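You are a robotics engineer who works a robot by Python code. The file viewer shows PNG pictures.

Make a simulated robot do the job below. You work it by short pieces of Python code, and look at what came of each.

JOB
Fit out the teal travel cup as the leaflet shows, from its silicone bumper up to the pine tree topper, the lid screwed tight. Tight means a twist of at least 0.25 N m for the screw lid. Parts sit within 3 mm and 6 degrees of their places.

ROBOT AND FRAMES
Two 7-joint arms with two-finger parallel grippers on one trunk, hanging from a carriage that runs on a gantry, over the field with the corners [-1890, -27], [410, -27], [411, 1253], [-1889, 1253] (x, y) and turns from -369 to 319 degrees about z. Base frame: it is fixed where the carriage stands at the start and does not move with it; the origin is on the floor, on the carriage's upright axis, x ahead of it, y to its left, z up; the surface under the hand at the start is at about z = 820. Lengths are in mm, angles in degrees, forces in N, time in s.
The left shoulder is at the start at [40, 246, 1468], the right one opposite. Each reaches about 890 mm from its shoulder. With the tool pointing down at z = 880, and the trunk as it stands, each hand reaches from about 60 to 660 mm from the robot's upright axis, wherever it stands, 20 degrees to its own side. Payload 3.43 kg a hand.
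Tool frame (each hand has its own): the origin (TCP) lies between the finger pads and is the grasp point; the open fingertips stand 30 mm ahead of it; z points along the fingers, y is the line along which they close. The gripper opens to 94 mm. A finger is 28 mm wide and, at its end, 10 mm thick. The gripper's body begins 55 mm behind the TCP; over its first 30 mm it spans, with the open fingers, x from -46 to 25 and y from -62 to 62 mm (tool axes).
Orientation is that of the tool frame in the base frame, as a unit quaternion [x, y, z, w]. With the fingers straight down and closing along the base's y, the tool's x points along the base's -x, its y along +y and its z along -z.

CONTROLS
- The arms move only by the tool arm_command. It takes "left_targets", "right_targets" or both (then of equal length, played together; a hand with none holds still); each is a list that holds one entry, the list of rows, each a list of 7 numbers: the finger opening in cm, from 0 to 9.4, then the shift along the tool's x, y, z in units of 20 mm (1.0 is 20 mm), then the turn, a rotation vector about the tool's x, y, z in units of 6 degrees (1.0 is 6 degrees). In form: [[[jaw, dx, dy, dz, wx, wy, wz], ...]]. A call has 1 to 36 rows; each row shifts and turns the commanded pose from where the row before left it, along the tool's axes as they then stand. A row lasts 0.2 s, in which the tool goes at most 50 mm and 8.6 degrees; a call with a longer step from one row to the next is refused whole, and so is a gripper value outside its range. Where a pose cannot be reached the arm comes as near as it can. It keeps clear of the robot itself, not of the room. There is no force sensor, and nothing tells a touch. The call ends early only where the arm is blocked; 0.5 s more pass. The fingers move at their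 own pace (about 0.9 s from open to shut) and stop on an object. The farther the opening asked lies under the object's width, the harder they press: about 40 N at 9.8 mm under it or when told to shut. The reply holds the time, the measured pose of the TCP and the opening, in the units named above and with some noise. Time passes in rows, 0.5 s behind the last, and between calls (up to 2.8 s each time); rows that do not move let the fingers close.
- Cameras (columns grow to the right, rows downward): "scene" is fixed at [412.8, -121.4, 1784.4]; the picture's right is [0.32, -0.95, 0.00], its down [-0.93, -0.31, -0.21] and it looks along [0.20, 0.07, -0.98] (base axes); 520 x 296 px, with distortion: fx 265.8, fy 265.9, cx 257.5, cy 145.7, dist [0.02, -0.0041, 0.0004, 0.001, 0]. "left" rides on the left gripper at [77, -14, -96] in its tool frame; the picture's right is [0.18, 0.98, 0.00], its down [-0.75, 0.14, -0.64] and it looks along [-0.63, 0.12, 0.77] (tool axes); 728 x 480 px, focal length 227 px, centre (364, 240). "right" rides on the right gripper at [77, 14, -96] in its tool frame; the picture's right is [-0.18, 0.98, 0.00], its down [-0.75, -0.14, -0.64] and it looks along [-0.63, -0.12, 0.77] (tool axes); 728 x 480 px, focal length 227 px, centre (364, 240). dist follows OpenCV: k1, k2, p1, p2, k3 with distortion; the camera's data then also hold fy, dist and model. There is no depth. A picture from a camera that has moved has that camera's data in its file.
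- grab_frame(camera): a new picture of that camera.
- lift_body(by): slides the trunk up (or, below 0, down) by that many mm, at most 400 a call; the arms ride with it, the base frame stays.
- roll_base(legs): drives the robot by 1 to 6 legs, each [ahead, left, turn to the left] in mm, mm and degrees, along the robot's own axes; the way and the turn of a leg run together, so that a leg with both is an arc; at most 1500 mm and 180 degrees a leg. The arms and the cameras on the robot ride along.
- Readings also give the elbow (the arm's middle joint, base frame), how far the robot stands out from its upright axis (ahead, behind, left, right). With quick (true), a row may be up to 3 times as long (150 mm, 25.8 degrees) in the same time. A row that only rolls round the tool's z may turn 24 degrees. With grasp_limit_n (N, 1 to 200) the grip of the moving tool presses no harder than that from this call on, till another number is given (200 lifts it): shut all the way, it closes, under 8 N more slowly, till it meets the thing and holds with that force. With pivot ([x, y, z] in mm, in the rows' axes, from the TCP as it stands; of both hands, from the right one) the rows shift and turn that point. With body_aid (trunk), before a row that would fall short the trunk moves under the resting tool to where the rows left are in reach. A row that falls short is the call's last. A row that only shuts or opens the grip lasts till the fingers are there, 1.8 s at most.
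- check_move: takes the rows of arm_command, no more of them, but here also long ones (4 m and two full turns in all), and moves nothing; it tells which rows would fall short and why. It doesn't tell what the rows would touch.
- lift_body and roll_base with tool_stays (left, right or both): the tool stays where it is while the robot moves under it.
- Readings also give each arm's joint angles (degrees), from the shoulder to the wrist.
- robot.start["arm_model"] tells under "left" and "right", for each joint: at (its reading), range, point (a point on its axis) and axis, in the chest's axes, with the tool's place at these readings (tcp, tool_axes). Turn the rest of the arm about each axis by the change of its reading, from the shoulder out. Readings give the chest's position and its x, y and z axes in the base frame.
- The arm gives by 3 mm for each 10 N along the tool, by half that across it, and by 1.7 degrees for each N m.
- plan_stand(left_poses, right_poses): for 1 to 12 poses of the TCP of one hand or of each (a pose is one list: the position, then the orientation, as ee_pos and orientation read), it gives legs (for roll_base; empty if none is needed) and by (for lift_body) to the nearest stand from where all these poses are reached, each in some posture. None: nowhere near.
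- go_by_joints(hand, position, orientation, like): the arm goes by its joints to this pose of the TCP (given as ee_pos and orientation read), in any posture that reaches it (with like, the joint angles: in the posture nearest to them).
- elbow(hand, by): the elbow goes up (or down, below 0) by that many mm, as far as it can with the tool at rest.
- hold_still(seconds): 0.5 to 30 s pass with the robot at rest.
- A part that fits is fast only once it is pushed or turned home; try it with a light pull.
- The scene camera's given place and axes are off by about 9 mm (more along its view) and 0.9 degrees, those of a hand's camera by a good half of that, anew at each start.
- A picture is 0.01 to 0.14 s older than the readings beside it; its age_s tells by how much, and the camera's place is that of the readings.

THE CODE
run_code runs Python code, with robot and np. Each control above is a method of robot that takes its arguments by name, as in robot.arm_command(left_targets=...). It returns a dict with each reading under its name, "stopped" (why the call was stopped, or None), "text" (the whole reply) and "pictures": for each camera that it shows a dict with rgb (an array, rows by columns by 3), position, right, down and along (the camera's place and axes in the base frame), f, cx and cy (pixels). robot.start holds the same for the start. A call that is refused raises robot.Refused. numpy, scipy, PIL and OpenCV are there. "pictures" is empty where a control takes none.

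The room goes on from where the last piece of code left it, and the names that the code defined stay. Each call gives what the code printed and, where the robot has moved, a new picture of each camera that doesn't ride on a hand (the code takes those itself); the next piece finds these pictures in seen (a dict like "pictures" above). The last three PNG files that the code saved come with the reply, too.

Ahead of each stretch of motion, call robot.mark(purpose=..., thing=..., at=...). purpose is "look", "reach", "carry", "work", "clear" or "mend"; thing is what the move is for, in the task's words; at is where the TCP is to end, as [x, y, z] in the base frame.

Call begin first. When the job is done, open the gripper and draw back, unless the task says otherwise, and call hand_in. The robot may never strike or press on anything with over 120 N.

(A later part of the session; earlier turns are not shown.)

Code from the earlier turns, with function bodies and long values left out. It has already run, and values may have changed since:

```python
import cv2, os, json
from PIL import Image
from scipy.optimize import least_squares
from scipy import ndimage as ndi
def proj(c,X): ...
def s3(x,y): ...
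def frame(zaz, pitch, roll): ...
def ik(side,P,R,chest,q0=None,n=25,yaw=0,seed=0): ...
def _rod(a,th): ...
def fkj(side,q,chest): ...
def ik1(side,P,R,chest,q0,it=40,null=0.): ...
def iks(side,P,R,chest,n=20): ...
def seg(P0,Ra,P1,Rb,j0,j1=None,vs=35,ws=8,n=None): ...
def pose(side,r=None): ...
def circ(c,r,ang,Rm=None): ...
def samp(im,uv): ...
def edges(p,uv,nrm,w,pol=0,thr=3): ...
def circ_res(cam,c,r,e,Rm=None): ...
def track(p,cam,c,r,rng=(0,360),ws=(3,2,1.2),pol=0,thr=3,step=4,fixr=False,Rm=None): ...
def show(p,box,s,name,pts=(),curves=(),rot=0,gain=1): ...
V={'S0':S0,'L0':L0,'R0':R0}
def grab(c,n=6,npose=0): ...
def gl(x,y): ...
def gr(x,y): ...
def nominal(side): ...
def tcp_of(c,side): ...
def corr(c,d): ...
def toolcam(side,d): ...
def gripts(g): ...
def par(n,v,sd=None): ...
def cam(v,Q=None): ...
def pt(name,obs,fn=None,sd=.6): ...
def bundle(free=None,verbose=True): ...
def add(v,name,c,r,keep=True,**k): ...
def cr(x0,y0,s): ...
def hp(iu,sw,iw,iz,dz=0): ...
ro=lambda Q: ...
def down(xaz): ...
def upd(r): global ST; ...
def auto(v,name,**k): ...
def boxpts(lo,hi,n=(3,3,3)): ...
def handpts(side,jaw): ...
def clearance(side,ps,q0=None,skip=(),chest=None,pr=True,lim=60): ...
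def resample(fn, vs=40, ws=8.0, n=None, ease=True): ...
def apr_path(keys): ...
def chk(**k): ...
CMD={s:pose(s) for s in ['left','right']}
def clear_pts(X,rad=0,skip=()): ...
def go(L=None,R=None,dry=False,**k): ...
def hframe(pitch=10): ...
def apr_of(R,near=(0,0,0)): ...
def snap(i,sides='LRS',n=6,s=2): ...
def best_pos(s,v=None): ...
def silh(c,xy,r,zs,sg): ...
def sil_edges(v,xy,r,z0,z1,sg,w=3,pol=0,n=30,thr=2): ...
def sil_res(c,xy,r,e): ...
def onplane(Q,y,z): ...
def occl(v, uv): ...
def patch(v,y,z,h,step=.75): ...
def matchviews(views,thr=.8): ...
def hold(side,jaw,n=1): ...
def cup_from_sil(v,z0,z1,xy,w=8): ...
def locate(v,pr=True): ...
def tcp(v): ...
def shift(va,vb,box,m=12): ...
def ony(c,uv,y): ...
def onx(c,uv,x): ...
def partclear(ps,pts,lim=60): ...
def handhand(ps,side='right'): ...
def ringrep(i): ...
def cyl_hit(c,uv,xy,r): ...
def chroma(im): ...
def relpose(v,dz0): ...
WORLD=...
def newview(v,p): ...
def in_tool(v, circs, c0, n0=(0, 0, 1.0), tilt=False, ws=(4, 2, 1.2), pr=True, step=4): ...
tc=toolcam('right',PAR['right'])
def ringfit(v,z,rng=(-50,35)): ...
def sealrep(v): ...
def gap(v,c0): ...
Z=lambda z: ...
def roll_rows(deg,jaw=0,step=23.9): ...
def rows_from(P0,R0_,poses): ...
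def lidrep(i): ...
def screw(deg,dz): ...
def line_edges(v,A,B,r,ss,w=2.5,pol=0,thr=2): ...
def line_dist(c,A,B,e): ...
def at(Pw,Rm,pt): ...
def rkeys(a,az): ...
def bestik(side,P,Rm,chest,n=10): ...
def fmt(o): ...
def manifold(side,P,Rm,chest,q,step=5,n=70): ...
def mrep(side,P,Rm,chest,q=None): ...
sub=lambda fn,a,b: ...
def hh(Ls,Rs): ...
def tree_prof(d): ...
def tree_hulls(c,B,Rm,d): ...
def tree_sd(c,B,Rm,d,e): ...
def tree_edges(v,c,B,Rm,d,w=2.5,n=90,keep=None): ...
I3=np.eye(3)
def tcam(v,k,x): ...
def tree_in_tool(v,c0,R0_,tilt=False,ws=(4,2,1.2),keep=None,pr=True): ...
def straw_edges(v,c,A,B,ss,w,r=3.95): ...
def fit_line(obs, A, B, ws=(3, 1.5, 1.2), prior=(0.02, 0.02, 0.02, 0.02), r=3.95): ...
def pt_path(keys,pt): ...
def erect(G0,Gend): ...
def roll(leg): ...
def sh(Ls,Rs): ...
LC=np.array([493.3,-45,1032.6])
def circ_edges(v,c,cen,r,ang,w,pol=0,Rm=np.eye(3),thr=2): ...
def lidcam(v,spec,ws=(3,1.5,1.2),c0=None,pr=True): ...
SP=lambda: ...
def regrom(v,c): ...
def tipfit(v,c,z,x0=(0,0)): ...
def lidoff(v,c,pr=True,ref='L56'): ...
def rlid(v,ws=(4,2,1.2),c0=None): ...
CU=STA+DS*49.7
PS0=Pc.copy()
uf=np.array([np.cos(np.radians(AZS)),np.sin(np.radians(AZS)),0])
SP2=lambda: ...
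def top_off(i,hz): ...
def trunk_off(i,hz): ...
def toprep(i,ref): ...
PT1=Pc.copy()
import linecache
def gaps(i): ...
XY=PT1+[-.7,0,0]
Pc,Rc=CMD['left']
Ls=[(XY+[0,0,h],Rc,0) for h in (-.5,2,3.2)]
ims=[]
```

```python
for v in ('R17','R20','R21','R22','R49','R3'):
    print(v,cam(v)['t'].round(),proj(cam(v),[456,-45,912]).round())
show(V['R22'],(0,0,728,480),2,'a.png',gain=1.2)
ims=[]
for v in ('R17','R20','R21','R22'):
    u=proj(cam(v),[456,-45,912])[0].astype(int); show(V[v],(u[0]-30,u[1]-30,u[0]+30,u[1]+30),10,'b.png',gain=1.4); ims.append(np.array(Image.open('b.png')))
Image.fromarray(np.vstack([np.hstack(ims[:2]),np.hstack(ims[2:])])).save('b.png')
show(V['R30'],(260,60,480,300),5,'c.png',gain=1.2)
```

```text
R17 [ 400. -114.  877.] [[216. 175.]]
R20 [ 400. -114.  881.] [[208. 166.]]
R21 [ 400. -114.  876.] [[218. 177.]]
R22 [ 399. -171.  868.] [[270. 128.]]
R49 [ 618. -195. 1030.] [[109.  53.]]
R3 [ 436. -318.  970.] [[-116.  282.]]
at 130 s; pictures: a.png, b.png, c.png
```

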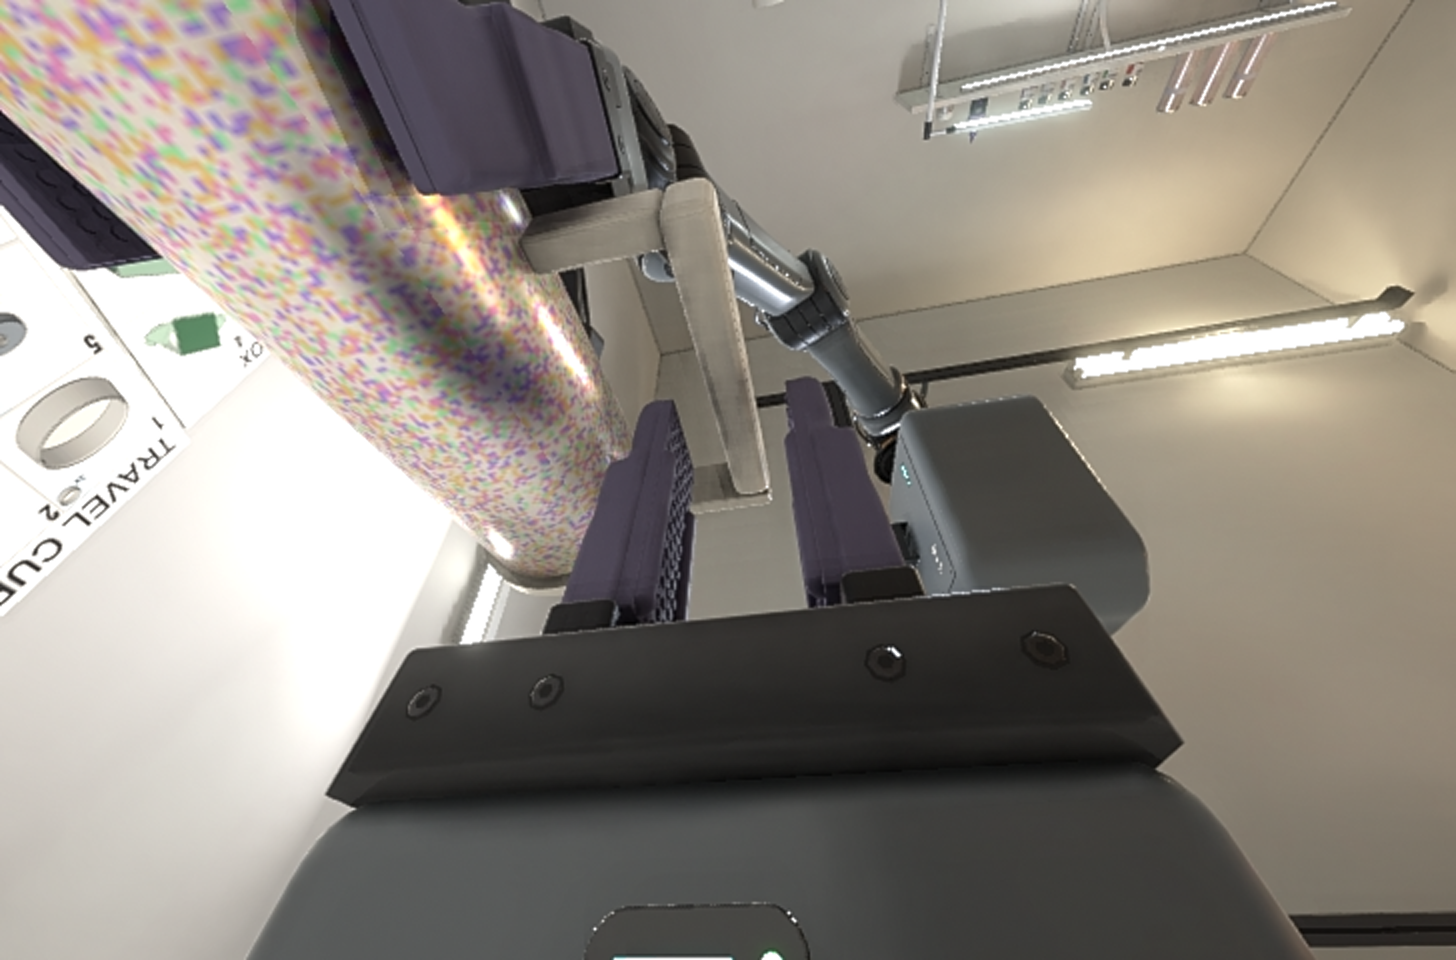

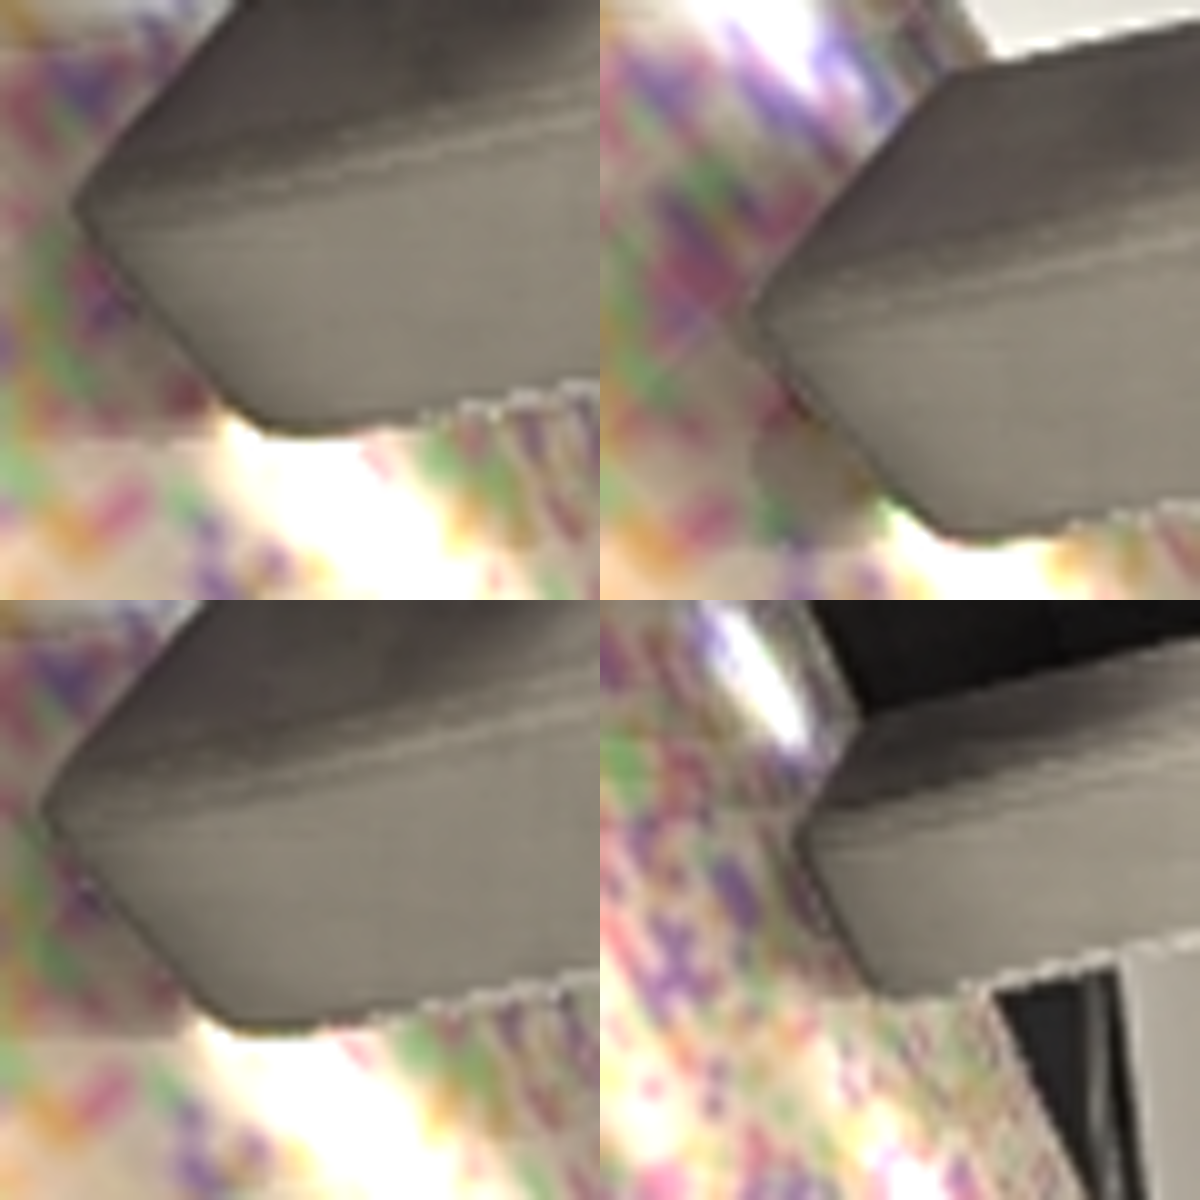

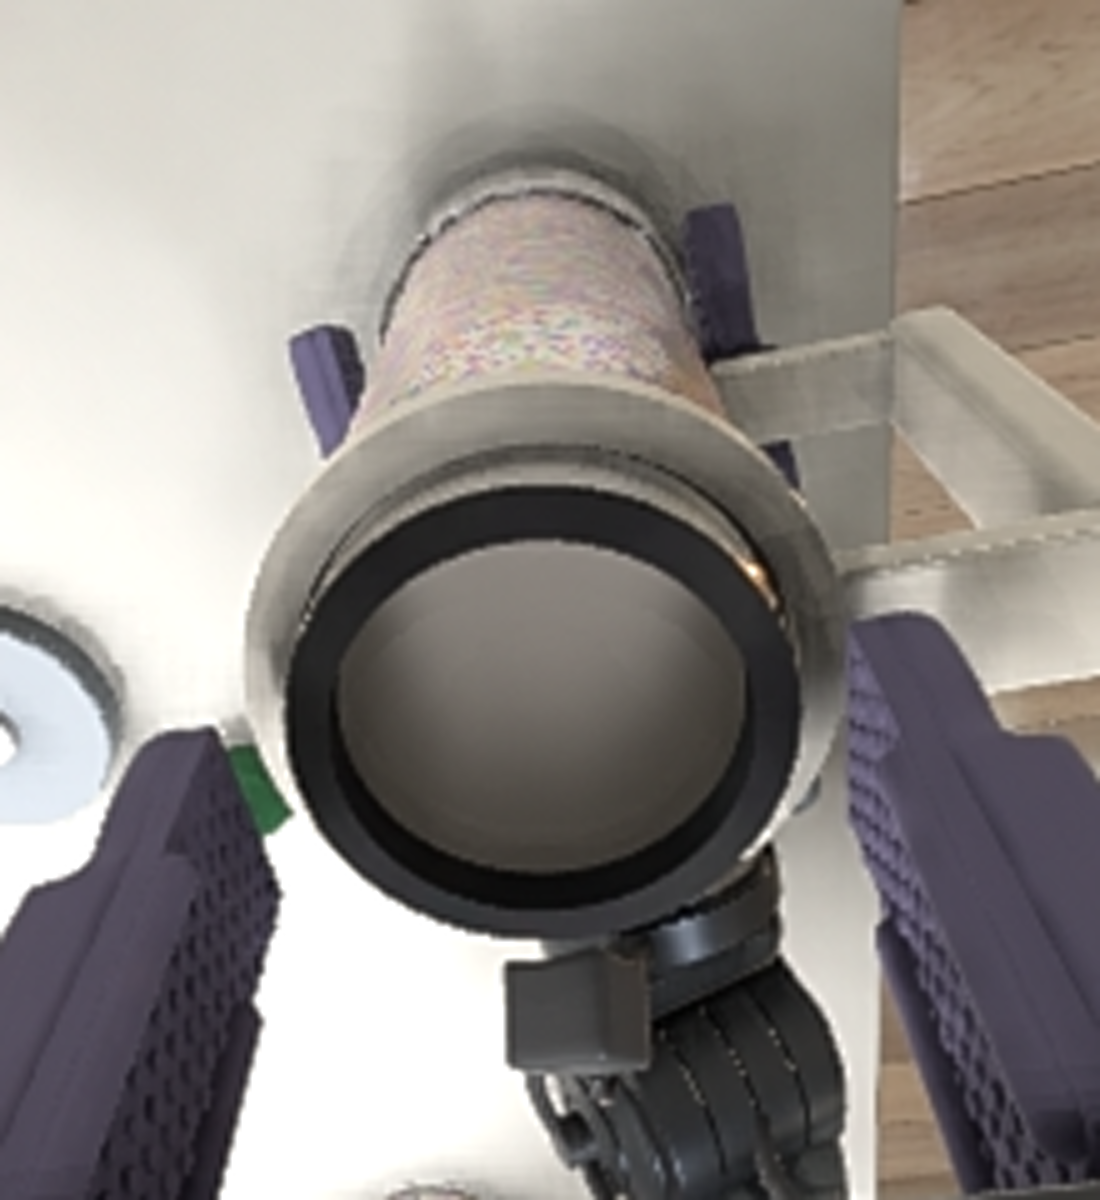

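```python
def fitc(v,cen,r,ang,pol=0,ws=(3,1.5,1.2),free_r=False,c=None,thr=1.5):
    c=c or cam(v); x=np.r_[cen[:2],0.]
    for w in ws:
        e=circ_edges(v,c,np.r_[x[:2],cen[2]],r+x[2],np.array(ang,float),w,pol,thr=thr)
        s=least_squares(lambda x:np.r_[circ_res(c,np.r_[x[:2],cen[2]],r+x[2],e,I3),x[2]*(.01 if free_r else 50)],x,loss='cauchy',f_scale=.25); x=s.x
    return x,e,float(np.median(np.abs(s.fun)))
for v in ('R30','R31'):
    c=cam(v); azc=np.degrees(np.arctan2(c['t'][1]+45,c['t'][0]-493.5)); print(v,c['t'].round(),azc)
    xs,e1,r1=fitc(v,np.array([493.7,-44.8,1030.4]),33.79,np.arange(0,360,4),1,free_r=True)
    xi,e2,r2=fitc(v,np.array([493.7,-44.8,1019.3]),34.66,azc+np.arange(-62,62,2),0,ws=(2,1.2),free_r=False)
    xo,e3,r3=fitc(v,np.array([493.7,-44.8,1019.3]),41.5,azc+np.r_[np.arange(-70,-40,2),np.arange(45,120,2),np.arange(-128,-105,2)],0,free_r=True)
    print(' seal',xs,r1,'ring inner',xi,r2,'ring outer',xo,r3)
    if v=='R30': show(V[v],(290,120,450,260),8,'a.png',pts=[e1,e2,e3],gain=1.2)
os.remove('b.png'); os.remove('c.png')
```

```text
R30 [ 481. -124. 1159.] -98.84358058509986
 seal [493.87 -45.45   0.15] 0.22617831404389624 ring inner [493.86 -45.7   -0.  ] 0.25305754566469196 ring outer [493.3  -45.55   0.15] 0.22946612711381437
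R31 [ 483. -123. 1153.] -97.59486496847838
 seal [494.93 -44.26   0.29] 0.2906322818476015 ring inner [494.4 -44.7  -0. ] 0.2061005170616711 ring outer [494.3  -44.76   0.02] 0.23852257074568198
at 130 s; pictures: a.png
```

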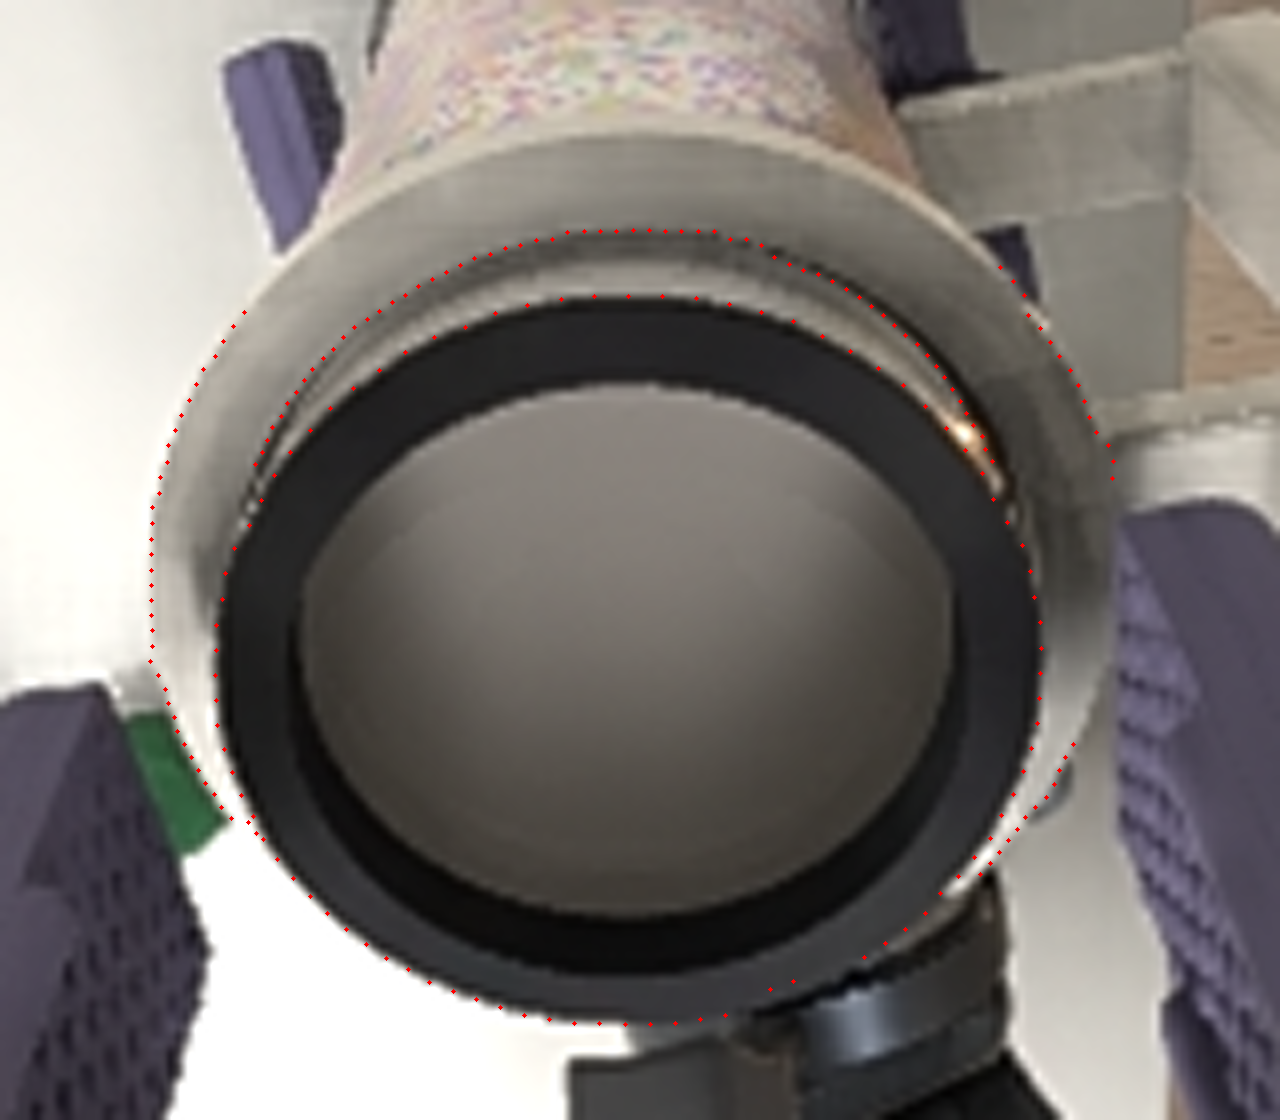

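```python
Pc,Rc=CMD['left']; Pd=XY+[0,0,1.8]; zb=-Rc[:,2]
WORLD['topper']=(493.8,-47.3,17.2,1125)
Ls=[(Pd,Rc,0),(Pd,Rc,52)]+[(Pd+zb*d+np.array([0,.25,-.1])*max(0,d-50),Rc,j) for d,j in ((10,56),(34,62),(66,70),(100,75),(126,78),(138,78))]
ql=clearance('left',Ls[1:],skip=('topper','straw'),lim=60); print(ql[-1],Ls[-1][0]); m=hh(Ls[1:],[(CMD['right'][0],CMD['right'][1],75)]*7)
if m>15:
    robot.mark(purpose='clear',thing='pine tree topper',at=Ls[-1][0].round(1).tolist())
    r=go(L=Ls)
    snap(73,'LR'); gaps(73); show(V['R73'],(320,140,440,310),7,'c.png',rot=180,gain=1.3)
```

```text
left hand-grom 43@0; hand-neck 46@0
(array([ 68.59,  -2.8 , -78.94, 107.97, -75.34, -42.31, -57.57]), np.float64(0.009038416097069391), array([ 472.52,  462.96, 1348.47])) [ 448.02   56.51 1211.49]
hand-hand 17.9 @ 0
t 132.0 stopped None
left [452.1, 58.0, 1211.3] [0.811, -0.487, 0.277, 0.17] w 77.9 q [57.3, -4.5, -69.5, 106.3, -83.6, -49.0, -64.0] elb [446.8, 455.8, 1295.7]
right [481.5, -115.5, 1085.5] [-0.589, 0.703, 0.256, 0.306] w 74.6 q [72.8, 87.0, -107.1, 103.5, -35.3, 34.0, 29.4] elb [200.7, -319.8, 1445.8]
chest [117.3, 265.2, 1467.9] [117.0, 260.4, 0.0]
{"left joints allow a turn about the tool's z of": [150.0, -230.0]}
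left err pos [ 4.08  1.49 -0.19] rot(base) [-0.09  0.34 -0.09]
right err pos [ 2.65 -1.86  0.57] rot(base) [ 0.21 -0.07 -0.1 ]
R73 lid shift [-0.38 -0.13  0.99] collar centre over lid 9.62 trunk bottom 45.40 diff 35.78
at 132 s; pictures: scene, a.png, b.png, c.png
```

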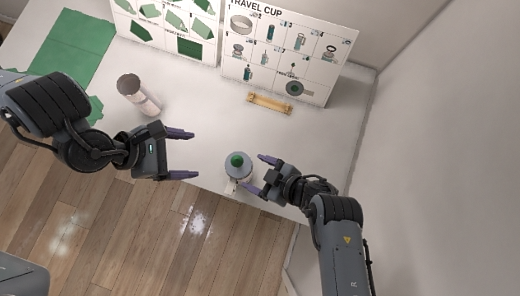

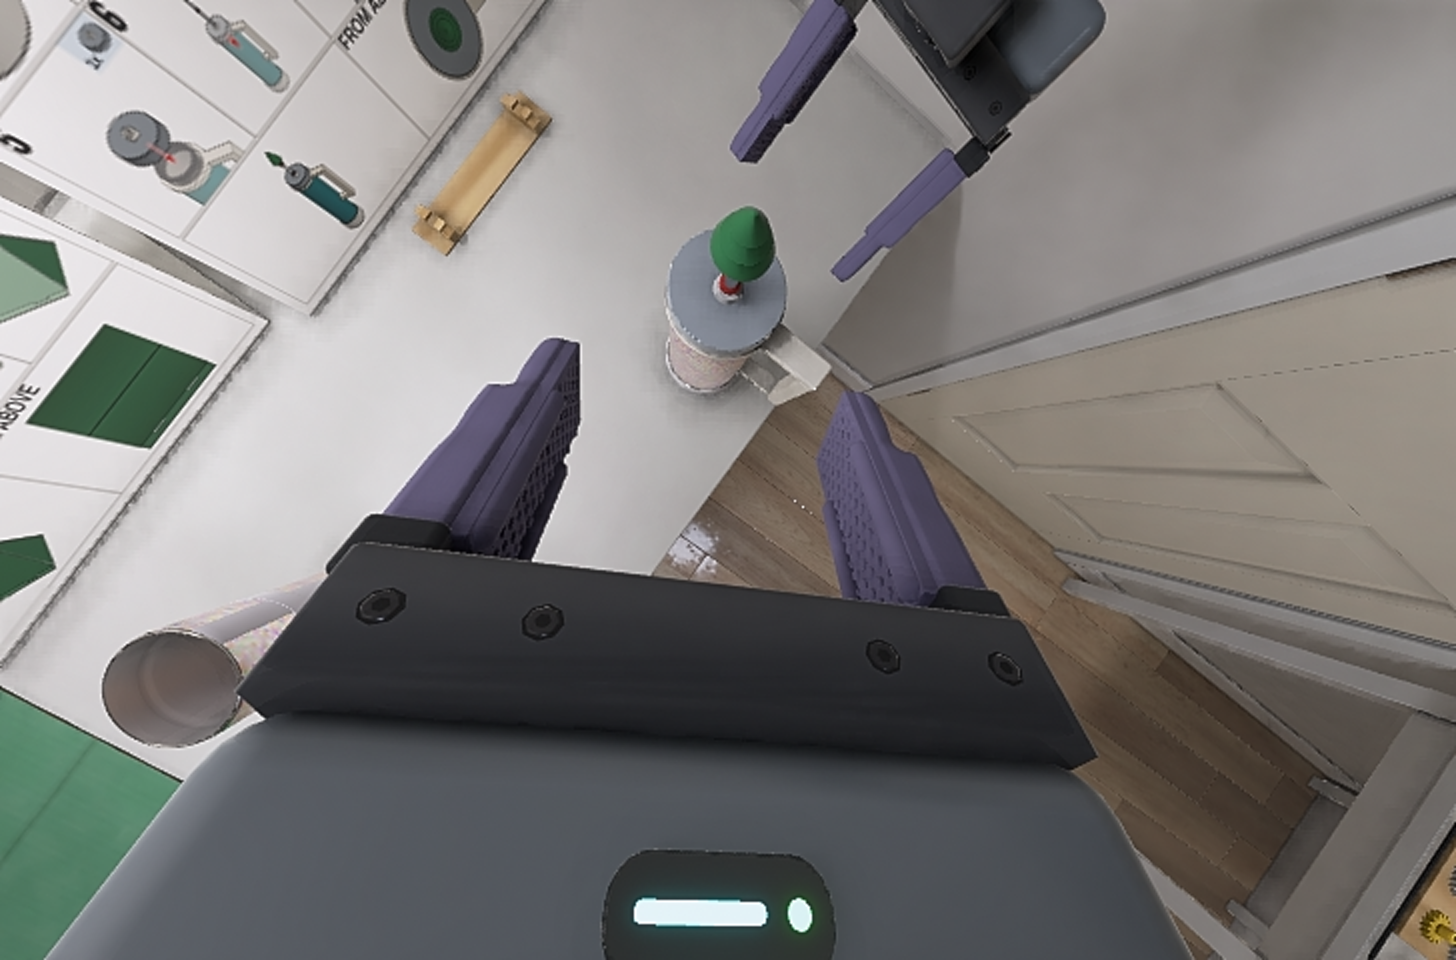

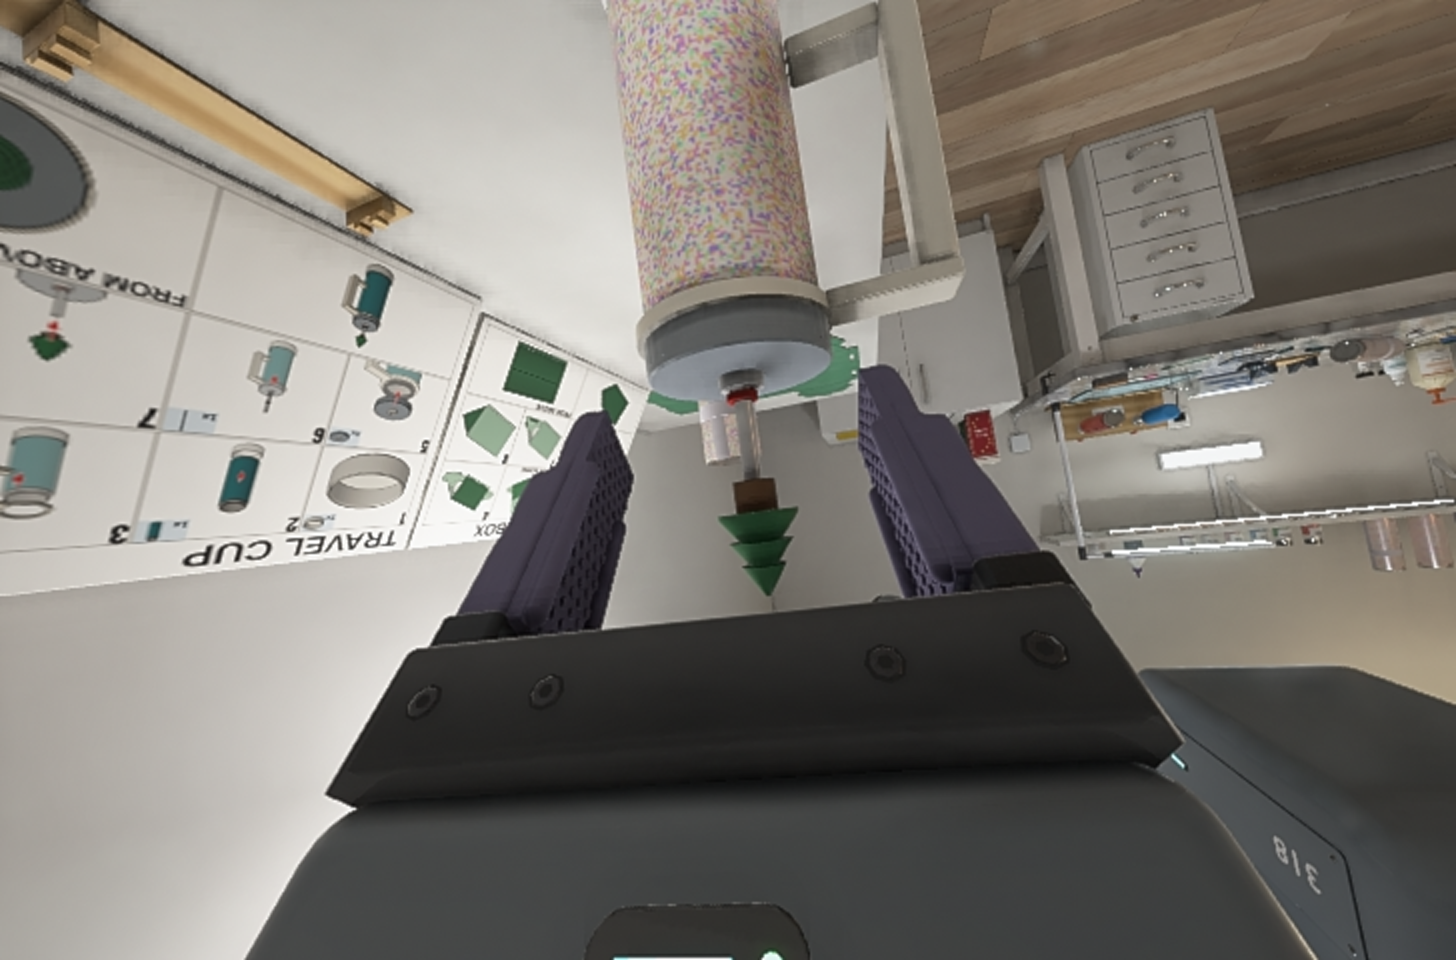

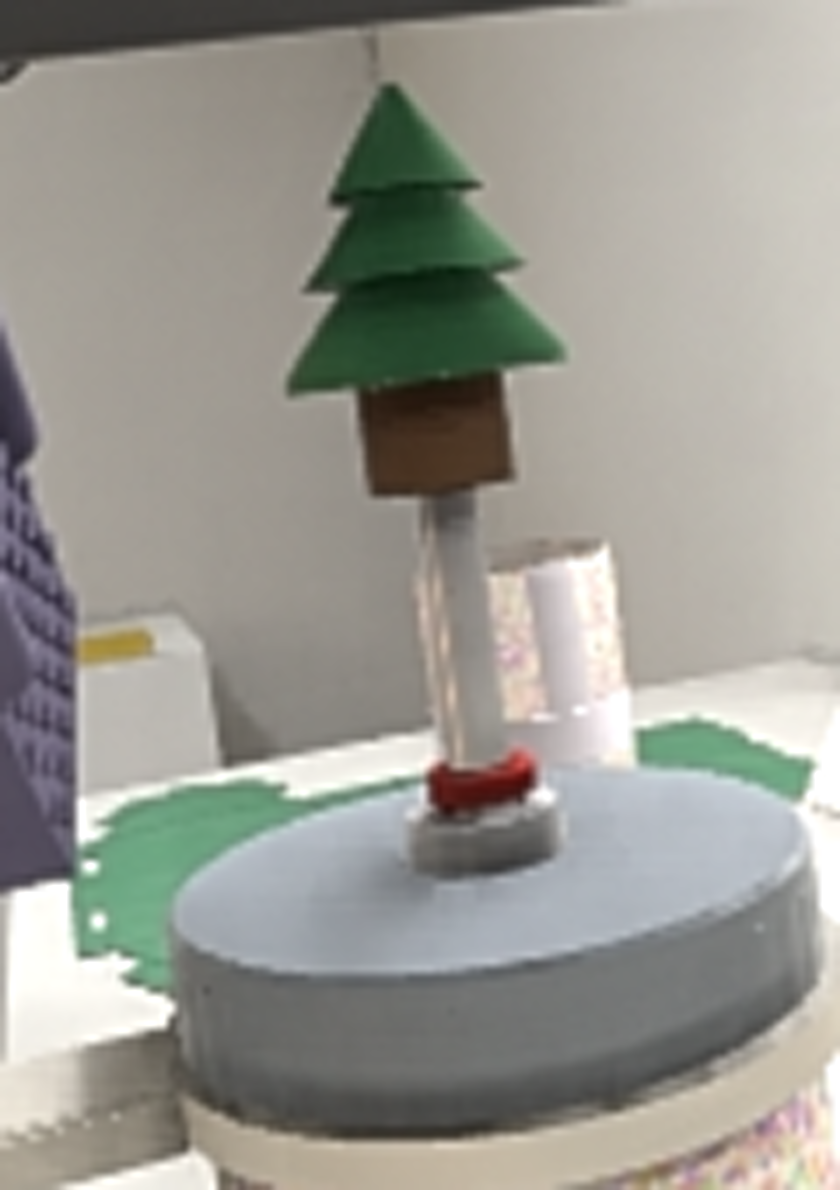

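```python
cR=dict(cam('R65')); cR['t']=cR['t']+LC-[493.5,-44.4,1032.99]; fv=(cR['t']-LC)*[1,1,0]; fv/=np.linalg.norm(fv); sv=np.cross(fv,[0,0,1])
def prof(v,lat,front,h0,h1,fn,c=cR):
    h=np.arange(h0,h1,.05); im=V[v]['f32']; out=np.mean([fn(samp(im,proj(c,LC+sv*k+fv*front(k)+np.outer(h,[0,0,1]))[None])[0]) for k in lat],0); return h,out
def edge(h,p,sg):
    g=sg*np.gradient(ndi.gaussian_filter1d(p,8)); k=np.argmax(g); m=np.abs(h-h[k])<.9; w=np.clip(g[m],0,None)**2; return (h[m]*w).sum()/w.sum()
cmdz={64:20.5,65:17.3,66:10,67:0,68:-3.6,69:5.3,70:24,71:-3.8,72:3.2,73:np.nan,63:np.nan}
for i in (63,64,65,66,67,68,69,70,71,72,73):
    v=f'R{i}'
    gb=edge(*prof(v,np.arange(-5,5.1,1),lambda k:np.sqrt(9.14**2-k*k),-2.5,2.5,lambda s:s[:,2]-s[:,0]),-1)
    h,p=prof(v,np.arange(-3,3.1,1),lambda k:np.sqrt(6.3**2-k*k),2,36,lambda s:np.clip(s[:,0]-(s[:,1]+s[:,2])/2-15,0,None)); hc=(h*p).sum()/p.sum()
    tb=np.nan
    if i!=63:
        g0={64:62,65:59,66:50.5,69:47,70:65.5}.get(i,44.5); tb=edge(*prof(v,np.r_[-7:-4.9:.5,5:7.1:.5],lambda k:np.sqrt(8.58**2-k*k),g0-3,g0+3,lambda s:s.mean(1)),-1)
    print(i,'grommet base %.2f collar %.2f trunk %.2f | collar-lid %.2f trunk-collar %.2f trunk-cmd %.2f'%(gb,hc,tb,hc-gb,tb-hc,tb-cmdz[i]))
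ims=[]
for i in (63,71,72,73):
    show(V[f'R{i}'],(352,178,392,212),14,'a.png',rot=180,gain=1.3); ims.append(np.array(Image.open('a.png')))
Image.fromarray(np.vstack([np.hstack(ims[:2]),np.hstack(ims[2:])])).save('a.png'); os.remove('b.png'); os.remove('c.png')
```

```text
63 grommet base -0.01 collar 9.50 trunk nan | collar-lid 9.51 trunk-collar nan trunk-cmd nan
64 grommet base 0.01 collar 9.50 trunk 61.81 | collar-lid 9.49 trunk-collar 52.30 trunk-cmd 41.31
65 grommet base 0.10 collar 9.36 trunk 59.03 | collar-lid 9.26 trunk-collar 49.66 trunk-cmd 41.73
66 grommet base -0.05 collar 9.44 trunk 51.29 | collar-lid 9.49 trunk-collar 41.85 trunk-cmd 41.29
67 grommet base -0.21 collar 10.31 trunk 43.86 | collar-lid 10.52 trunk-collar 33.55 trunk-cmd 43.86
68 grommet base -0.85 collar 8.20 trunk 43.51 | collar-lid 9.05 trunk-collar 35.31 trunk-cmd 47.11
69 grommet base -0.40 collar 12.50 trunk 46.75 | collar-lid 12.89 trunk-collar 34.25 trunk-cmd 41.45
70 grommet base -0.20 collar 29.93 trunk 65.40 | collar-lid 30.14 trunk-collar 35.47 trunk-cmd 41.40
71 grommet base -0.55 collar 8.74 trunk 43.66 | collar-lid 9.28 trunk-collar 34.93 trunk-cmd 47.46
72 grommet base -0.48 collar 9.93 trunk 44.77 | collar-lid 10.41 trunk-collar 34.84 trunk-cmd 41.57
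73 grommet base -0.01 collar 10.62 trunk 45.34 | collar-lid 10.63 trunk-collar 34.72 trunk-cmd nan
at 132 s; pictures: a.png
```

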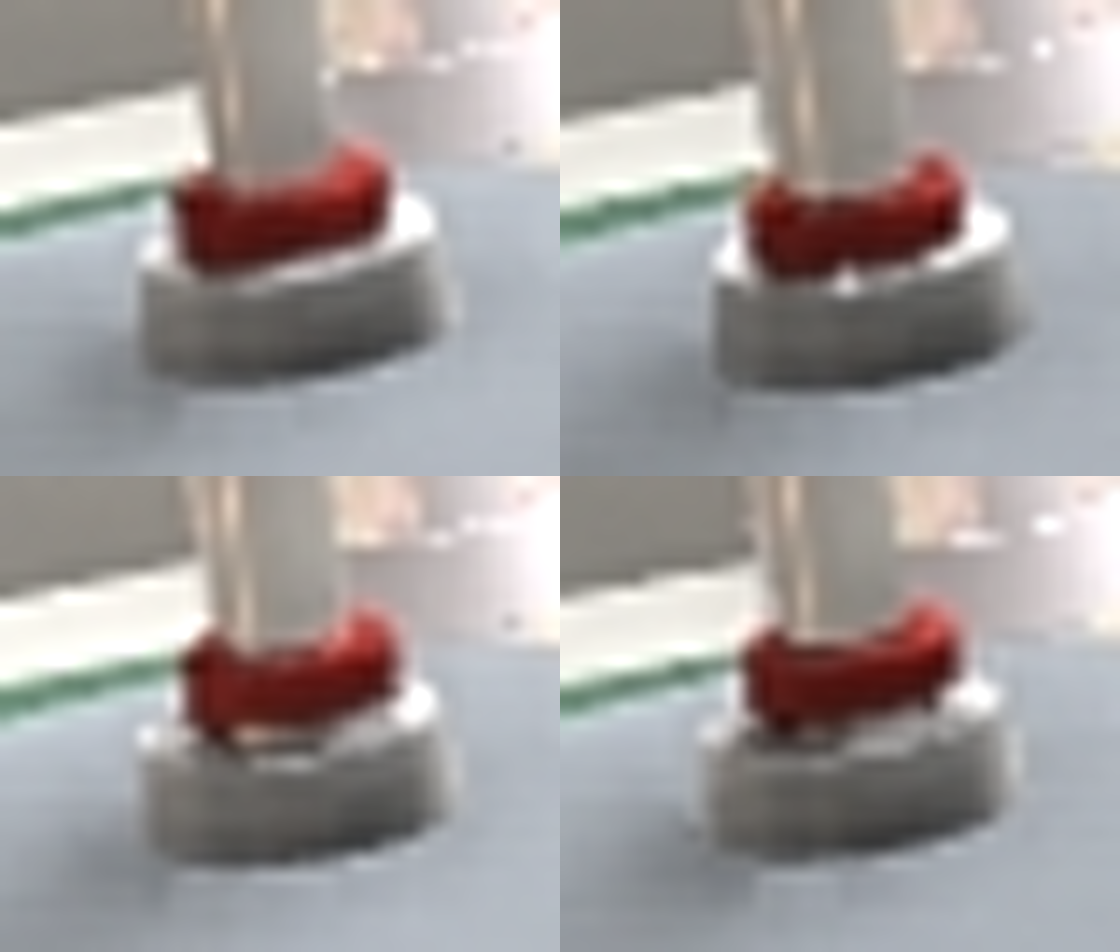

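```python
PdR=PS0+[0,-.3,-7.4]; Pc,Rc=CMD['right']; Pg=PdR-uf*8.5+[0,0,-8.8]
Rs=[(Pc+(Pg-Pc)*[f,f,g],Rc,j) for f,g,j in ((.15,.3,60),(.45,.75,45),(.75,1,36),(.93,1,32),(1,1,32))]
qs=clearance('right',Rs,lim=30)
robot.mark(purpose='mend',thing='straw: grip it under the topper',at=Pg.round(1).tolist())
r=go(R=Rs)
snap(74,'RL')
def lid_tool(v):
    Pt,Rt=tcp(v); x,E=rlid(v,c0=Pt+Rt@LT0); p=Rt.T@(x-Pt); return p,E,Rt
Pt,Rt=tcp('R61'); LT0=CU+Rt.T@np.array([0,0,-5.9]); p61,_,_=lid_tool('R61'); print('bias',Rt@(p61-LT0))
LT0=p61+Rt.T@(uf*8.5+[0,0,8.8]); p74,E,Rt=lid_tool('R74'); dd=Rt@(p74-p61); print('lid relative to the first grip: forward',dd@uf,'side',dd@np.cross([0,0,1],uf),'up',dd[2])
show(V['R74'],(280,80,450,290),5.5,'a.png',pts=E,rot=180,gain=1.3); show(V['L74'],(320,70,450,210),8,'b.png')
```

```text
right hand-topper -4@4; hand-neck 9@2; hand-straw 9@4; hand-grom 9@4; hand-cup 23@2; hand-stub 23@4
t 133.4 stopped None
left [452.4, 57.8, 1211.4] [0.81, -0.489, 0.276, 0.17] w 77.9 q [57.4, -4.6, -69.5, 106.1, -83.7, -49.0, -64.0] elb [446.9, 452.7, 1296.9]
right [490.6, -68.5, 1072.4] [-0.588, 0.704, 0.257, 0.305] w 44.7 q [70.2, 82.8, -106.8, 106.5, -30.5, 28.3, 34.3] elb [221.3, -313.1, 1434.7]
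chest [117.3, 265.2, 1468.0] [117.0, 260.4, 0.0]
{"right joints allow a turn about the tool's z of": [130.0, -210.0]}
left err pos [ 4.38  1.29 -0.09] rot(base) [ 0.01  0.36 -0.35]
right err pos [ 3.67 -0.65  0.07] rot(base) [ 0.23  0.14 -0.18]
R61 lid [ 494.2   -46.82 1035.23] 0.4
bias [ 0.74 -1.23  0.6 ]
R74 lid [ 493.92  -46.27 1033.63] 0.64
lid relative to the first grip: forward 8.254849906422663 side 0.8151969298793238 up 7.95264387905388
at 134 s; pictures: scene, a.png, b.png
```

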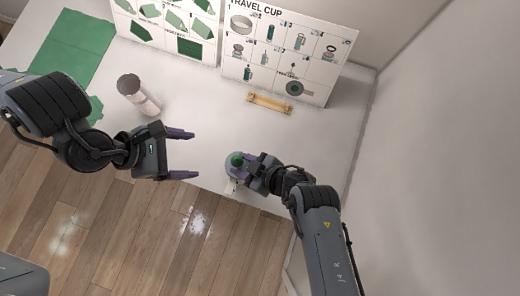

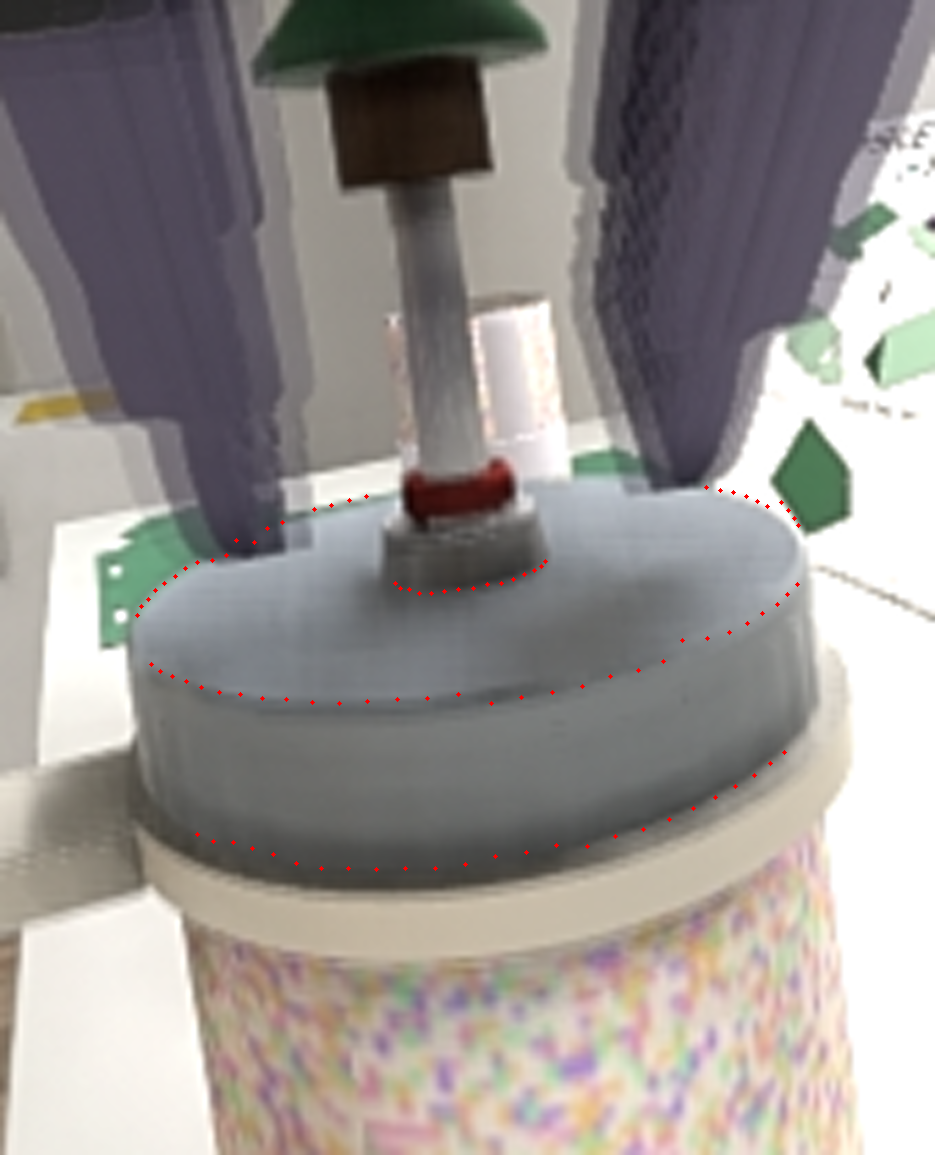

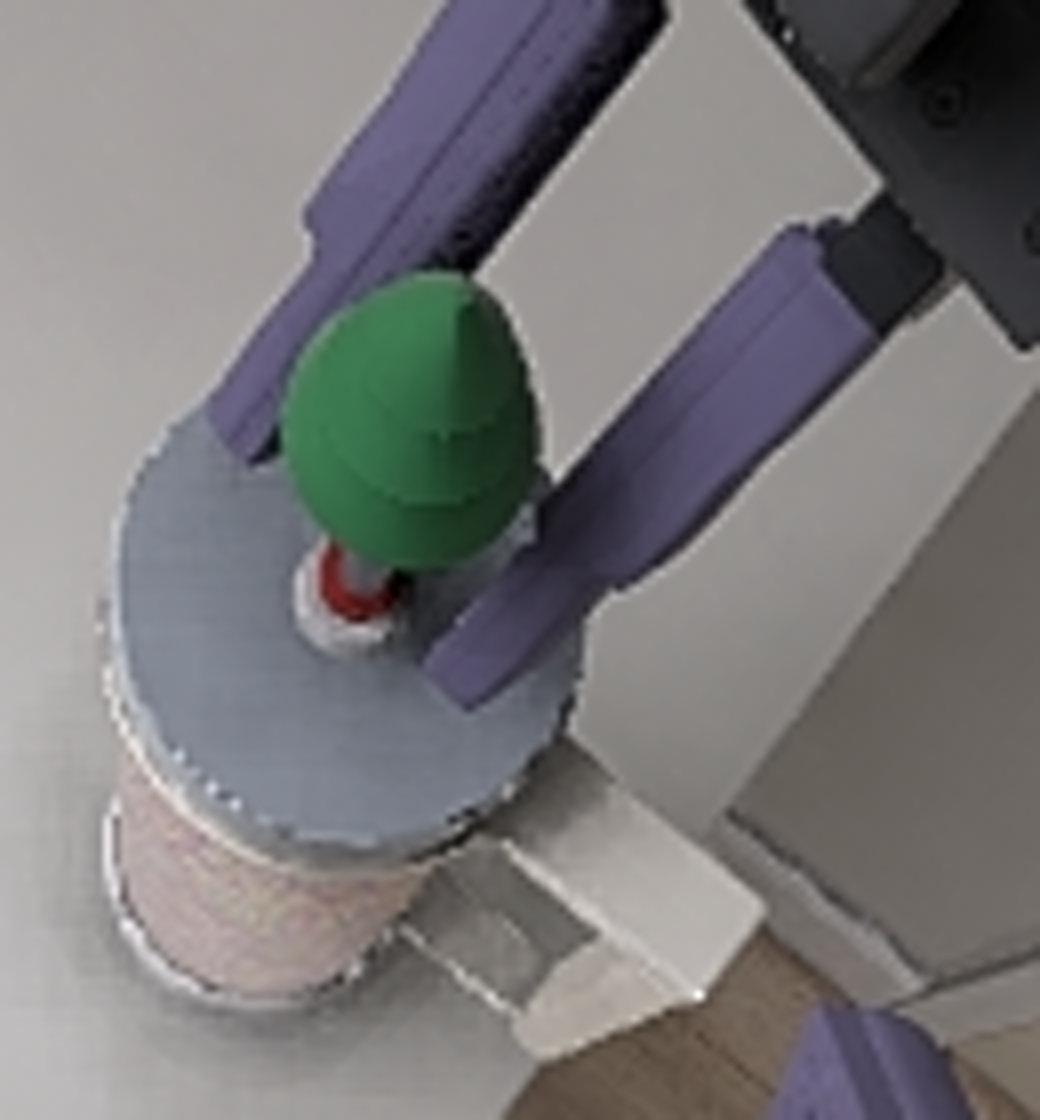

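```python
snap(75,'RL')
def ring_fit(v,p0):
    # the handle ring's outer wall and the lid's sides give the depth well
    Pt,Rt=tcp(v); c=cam(v); x=Pt+Rt@p0; azc=np.degrees(np.arctan2(c['t'][1]-x[1],c['t'][0]-x[0]))
    for w in (3,1.5,1.2):
        El=line_edges((v,c),x+[0,0,-10],x+[0,0,-2],38.9,np.arange(0,8,.5),w=w) if False else None
        e1=circ_edges(v,c,x+[0,0,-20.3],41.5,azc+np.arange(-55,56,3.),w,0,thr=2); e2=circ_edges(v,c,x,38.3,azc+np.r_[np.arange(70,112,2.),np.arange(-112,-70,2.)],w,0,thr=2); e3=circ_edges(v,c,x,9.3,azc+np.arange(-60,61,8.),w,0,thr=1)
        s=least_squares(lambda x:np.r_[circ_res(c,x+[0,0,-20.3],41.5,e1,I3)*.3,circ_res(c,x,38.3,e2,I3),circ_res(c,x,9.3,e3,I3)],x,loss='cauchy',f_scale=.3); x=s.x
    return Rt.T@(x-Pt),[e1,e2,e3],Rt
q61,E1,_=ring_fit('R61',p61); q75,E2,Rt=ring_fit('R75',p74); dd=Rt@(q75-q61); print('forward',dd@uf,'side',dd@np.cross([0,0,1],uf),'up',dd[2])
p75,_,_=lid_tool('R75'); dd2=Rt@(p75-p61); print('forward',dd2@uf,'side',dd2@np.cross([0,0,1],uf),'up',dd2[2])
CUn=CU+Rt.T@((dd+dd2)/2+[0,0,1.15]); up=Rt.T@np.array([0,0,1.]); Rz_=Rt.T
cur=[proj(tc,circ(CUn+up*h,r_,np.arange(0,361,10),Rz_)) for h,r_ in ((0,6.3),(3.7,6.3),(37.6,8.6),(51.1,17))]+[proj(tc,np.array([[14,s*4,-10],[14,s*4,30.5],[-14,s*4,30.5],[-14,s*4,-10]])) for s in (1,-1)]
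show(V['R75'],(320,150,430,290),8,'a.png',pts=E2,curves=cur,rot=180,gain=1.3); os.remove('b.png')
fw=Rt.T@uf
for nm,pt in (('lower corner',[14,0,30.5]),('upper corner',[-14,0,30.5])): d_=np.array(pt)-(CUn+up*3.7); print(nm,'d',-d_@fw,'h',d_@up)
```

```text
forward 6.163031294577815 side 0.14985204981781447 up 8.548889732330357
R75 lid [ 493.53  -46.44 1033.09] 0.45
forward 7.685586999272179 side 1.3572986473626583 up 7.235362535053615
lower corner d 9.478638829127203 h -2.804476097493881
upper corner d -9.636501327587574 h 17.655347076283388
at 134 s; pictures: a.png
```

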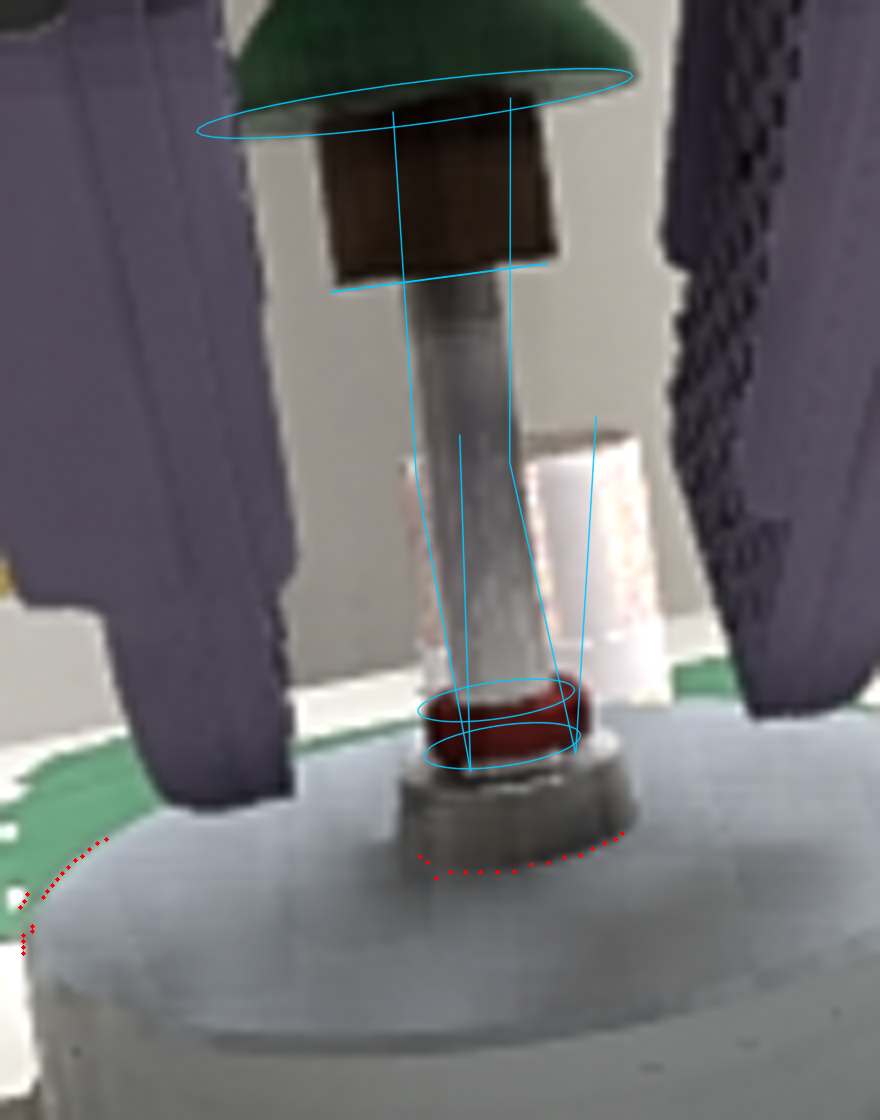

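```python
Pc,Rc=CMD['right']; Pg=Pc-uf*1.2+[0,0,-.7]
robot.mark(purpose='mend',thing='straw: grip it under the topper',at=Pg.round(1).tolist())
r=go(R=[(Pg,Rc,24),(Pg,Rc,0)],grasp_limit_n=32)
snap(76,'RL')
print('lid in right view',shift('R75','R76',(310,120,420,165)),'topper in left view',shift('L75','L76',(357,105,388,140)),'lid in left view',shift('L75','L76',(335,150,392,178)))
show(V['R76'],(320,130,430,290),7,'a.png',rot=180,gain=1.3); show(V['L76'],(320,70,450,210),8,'b.png')
```

```text
t 134.9 stopped None
left [451.4, 57.5, 1212.6] [0.81, -0.489, 0.276, 0.17] w 77.9 q [57.5, -4.7, -69.4, 106.2, -83.9, -48.9, -63.8] elb [445.1, 451.5, 1299.9]
right [488.2, -70.1, 1072.2] [-0.589, 0.703, 0.257, 0.304] w 6.8 q [70.2, 83.0, -106.8, 106.5, -30.6, 28.4, 34.1] elb [221.3, -315.7, 1438.8]
chest [117.3, 265.3, 1468.0] [117.0, 260.4, 0.0]
{"right joints allow a turn about the tool's z of": [140.0, -200.0]}
left err pos [3.38 0.99 1.11] rot(base) [ 0.01  0.36 -0.35]
right err pos [ 1.48 -1.07  0.57] rot(base) [ 0.16  0.16 -0.  ]
lid in right view [-1.11  4.84  0.97] topper in left view [0.02 0.61 0.6 ] lid in left view [-0.18  0.07  0.95]
at 135 s; pictures: scene, a.png, b.png
```

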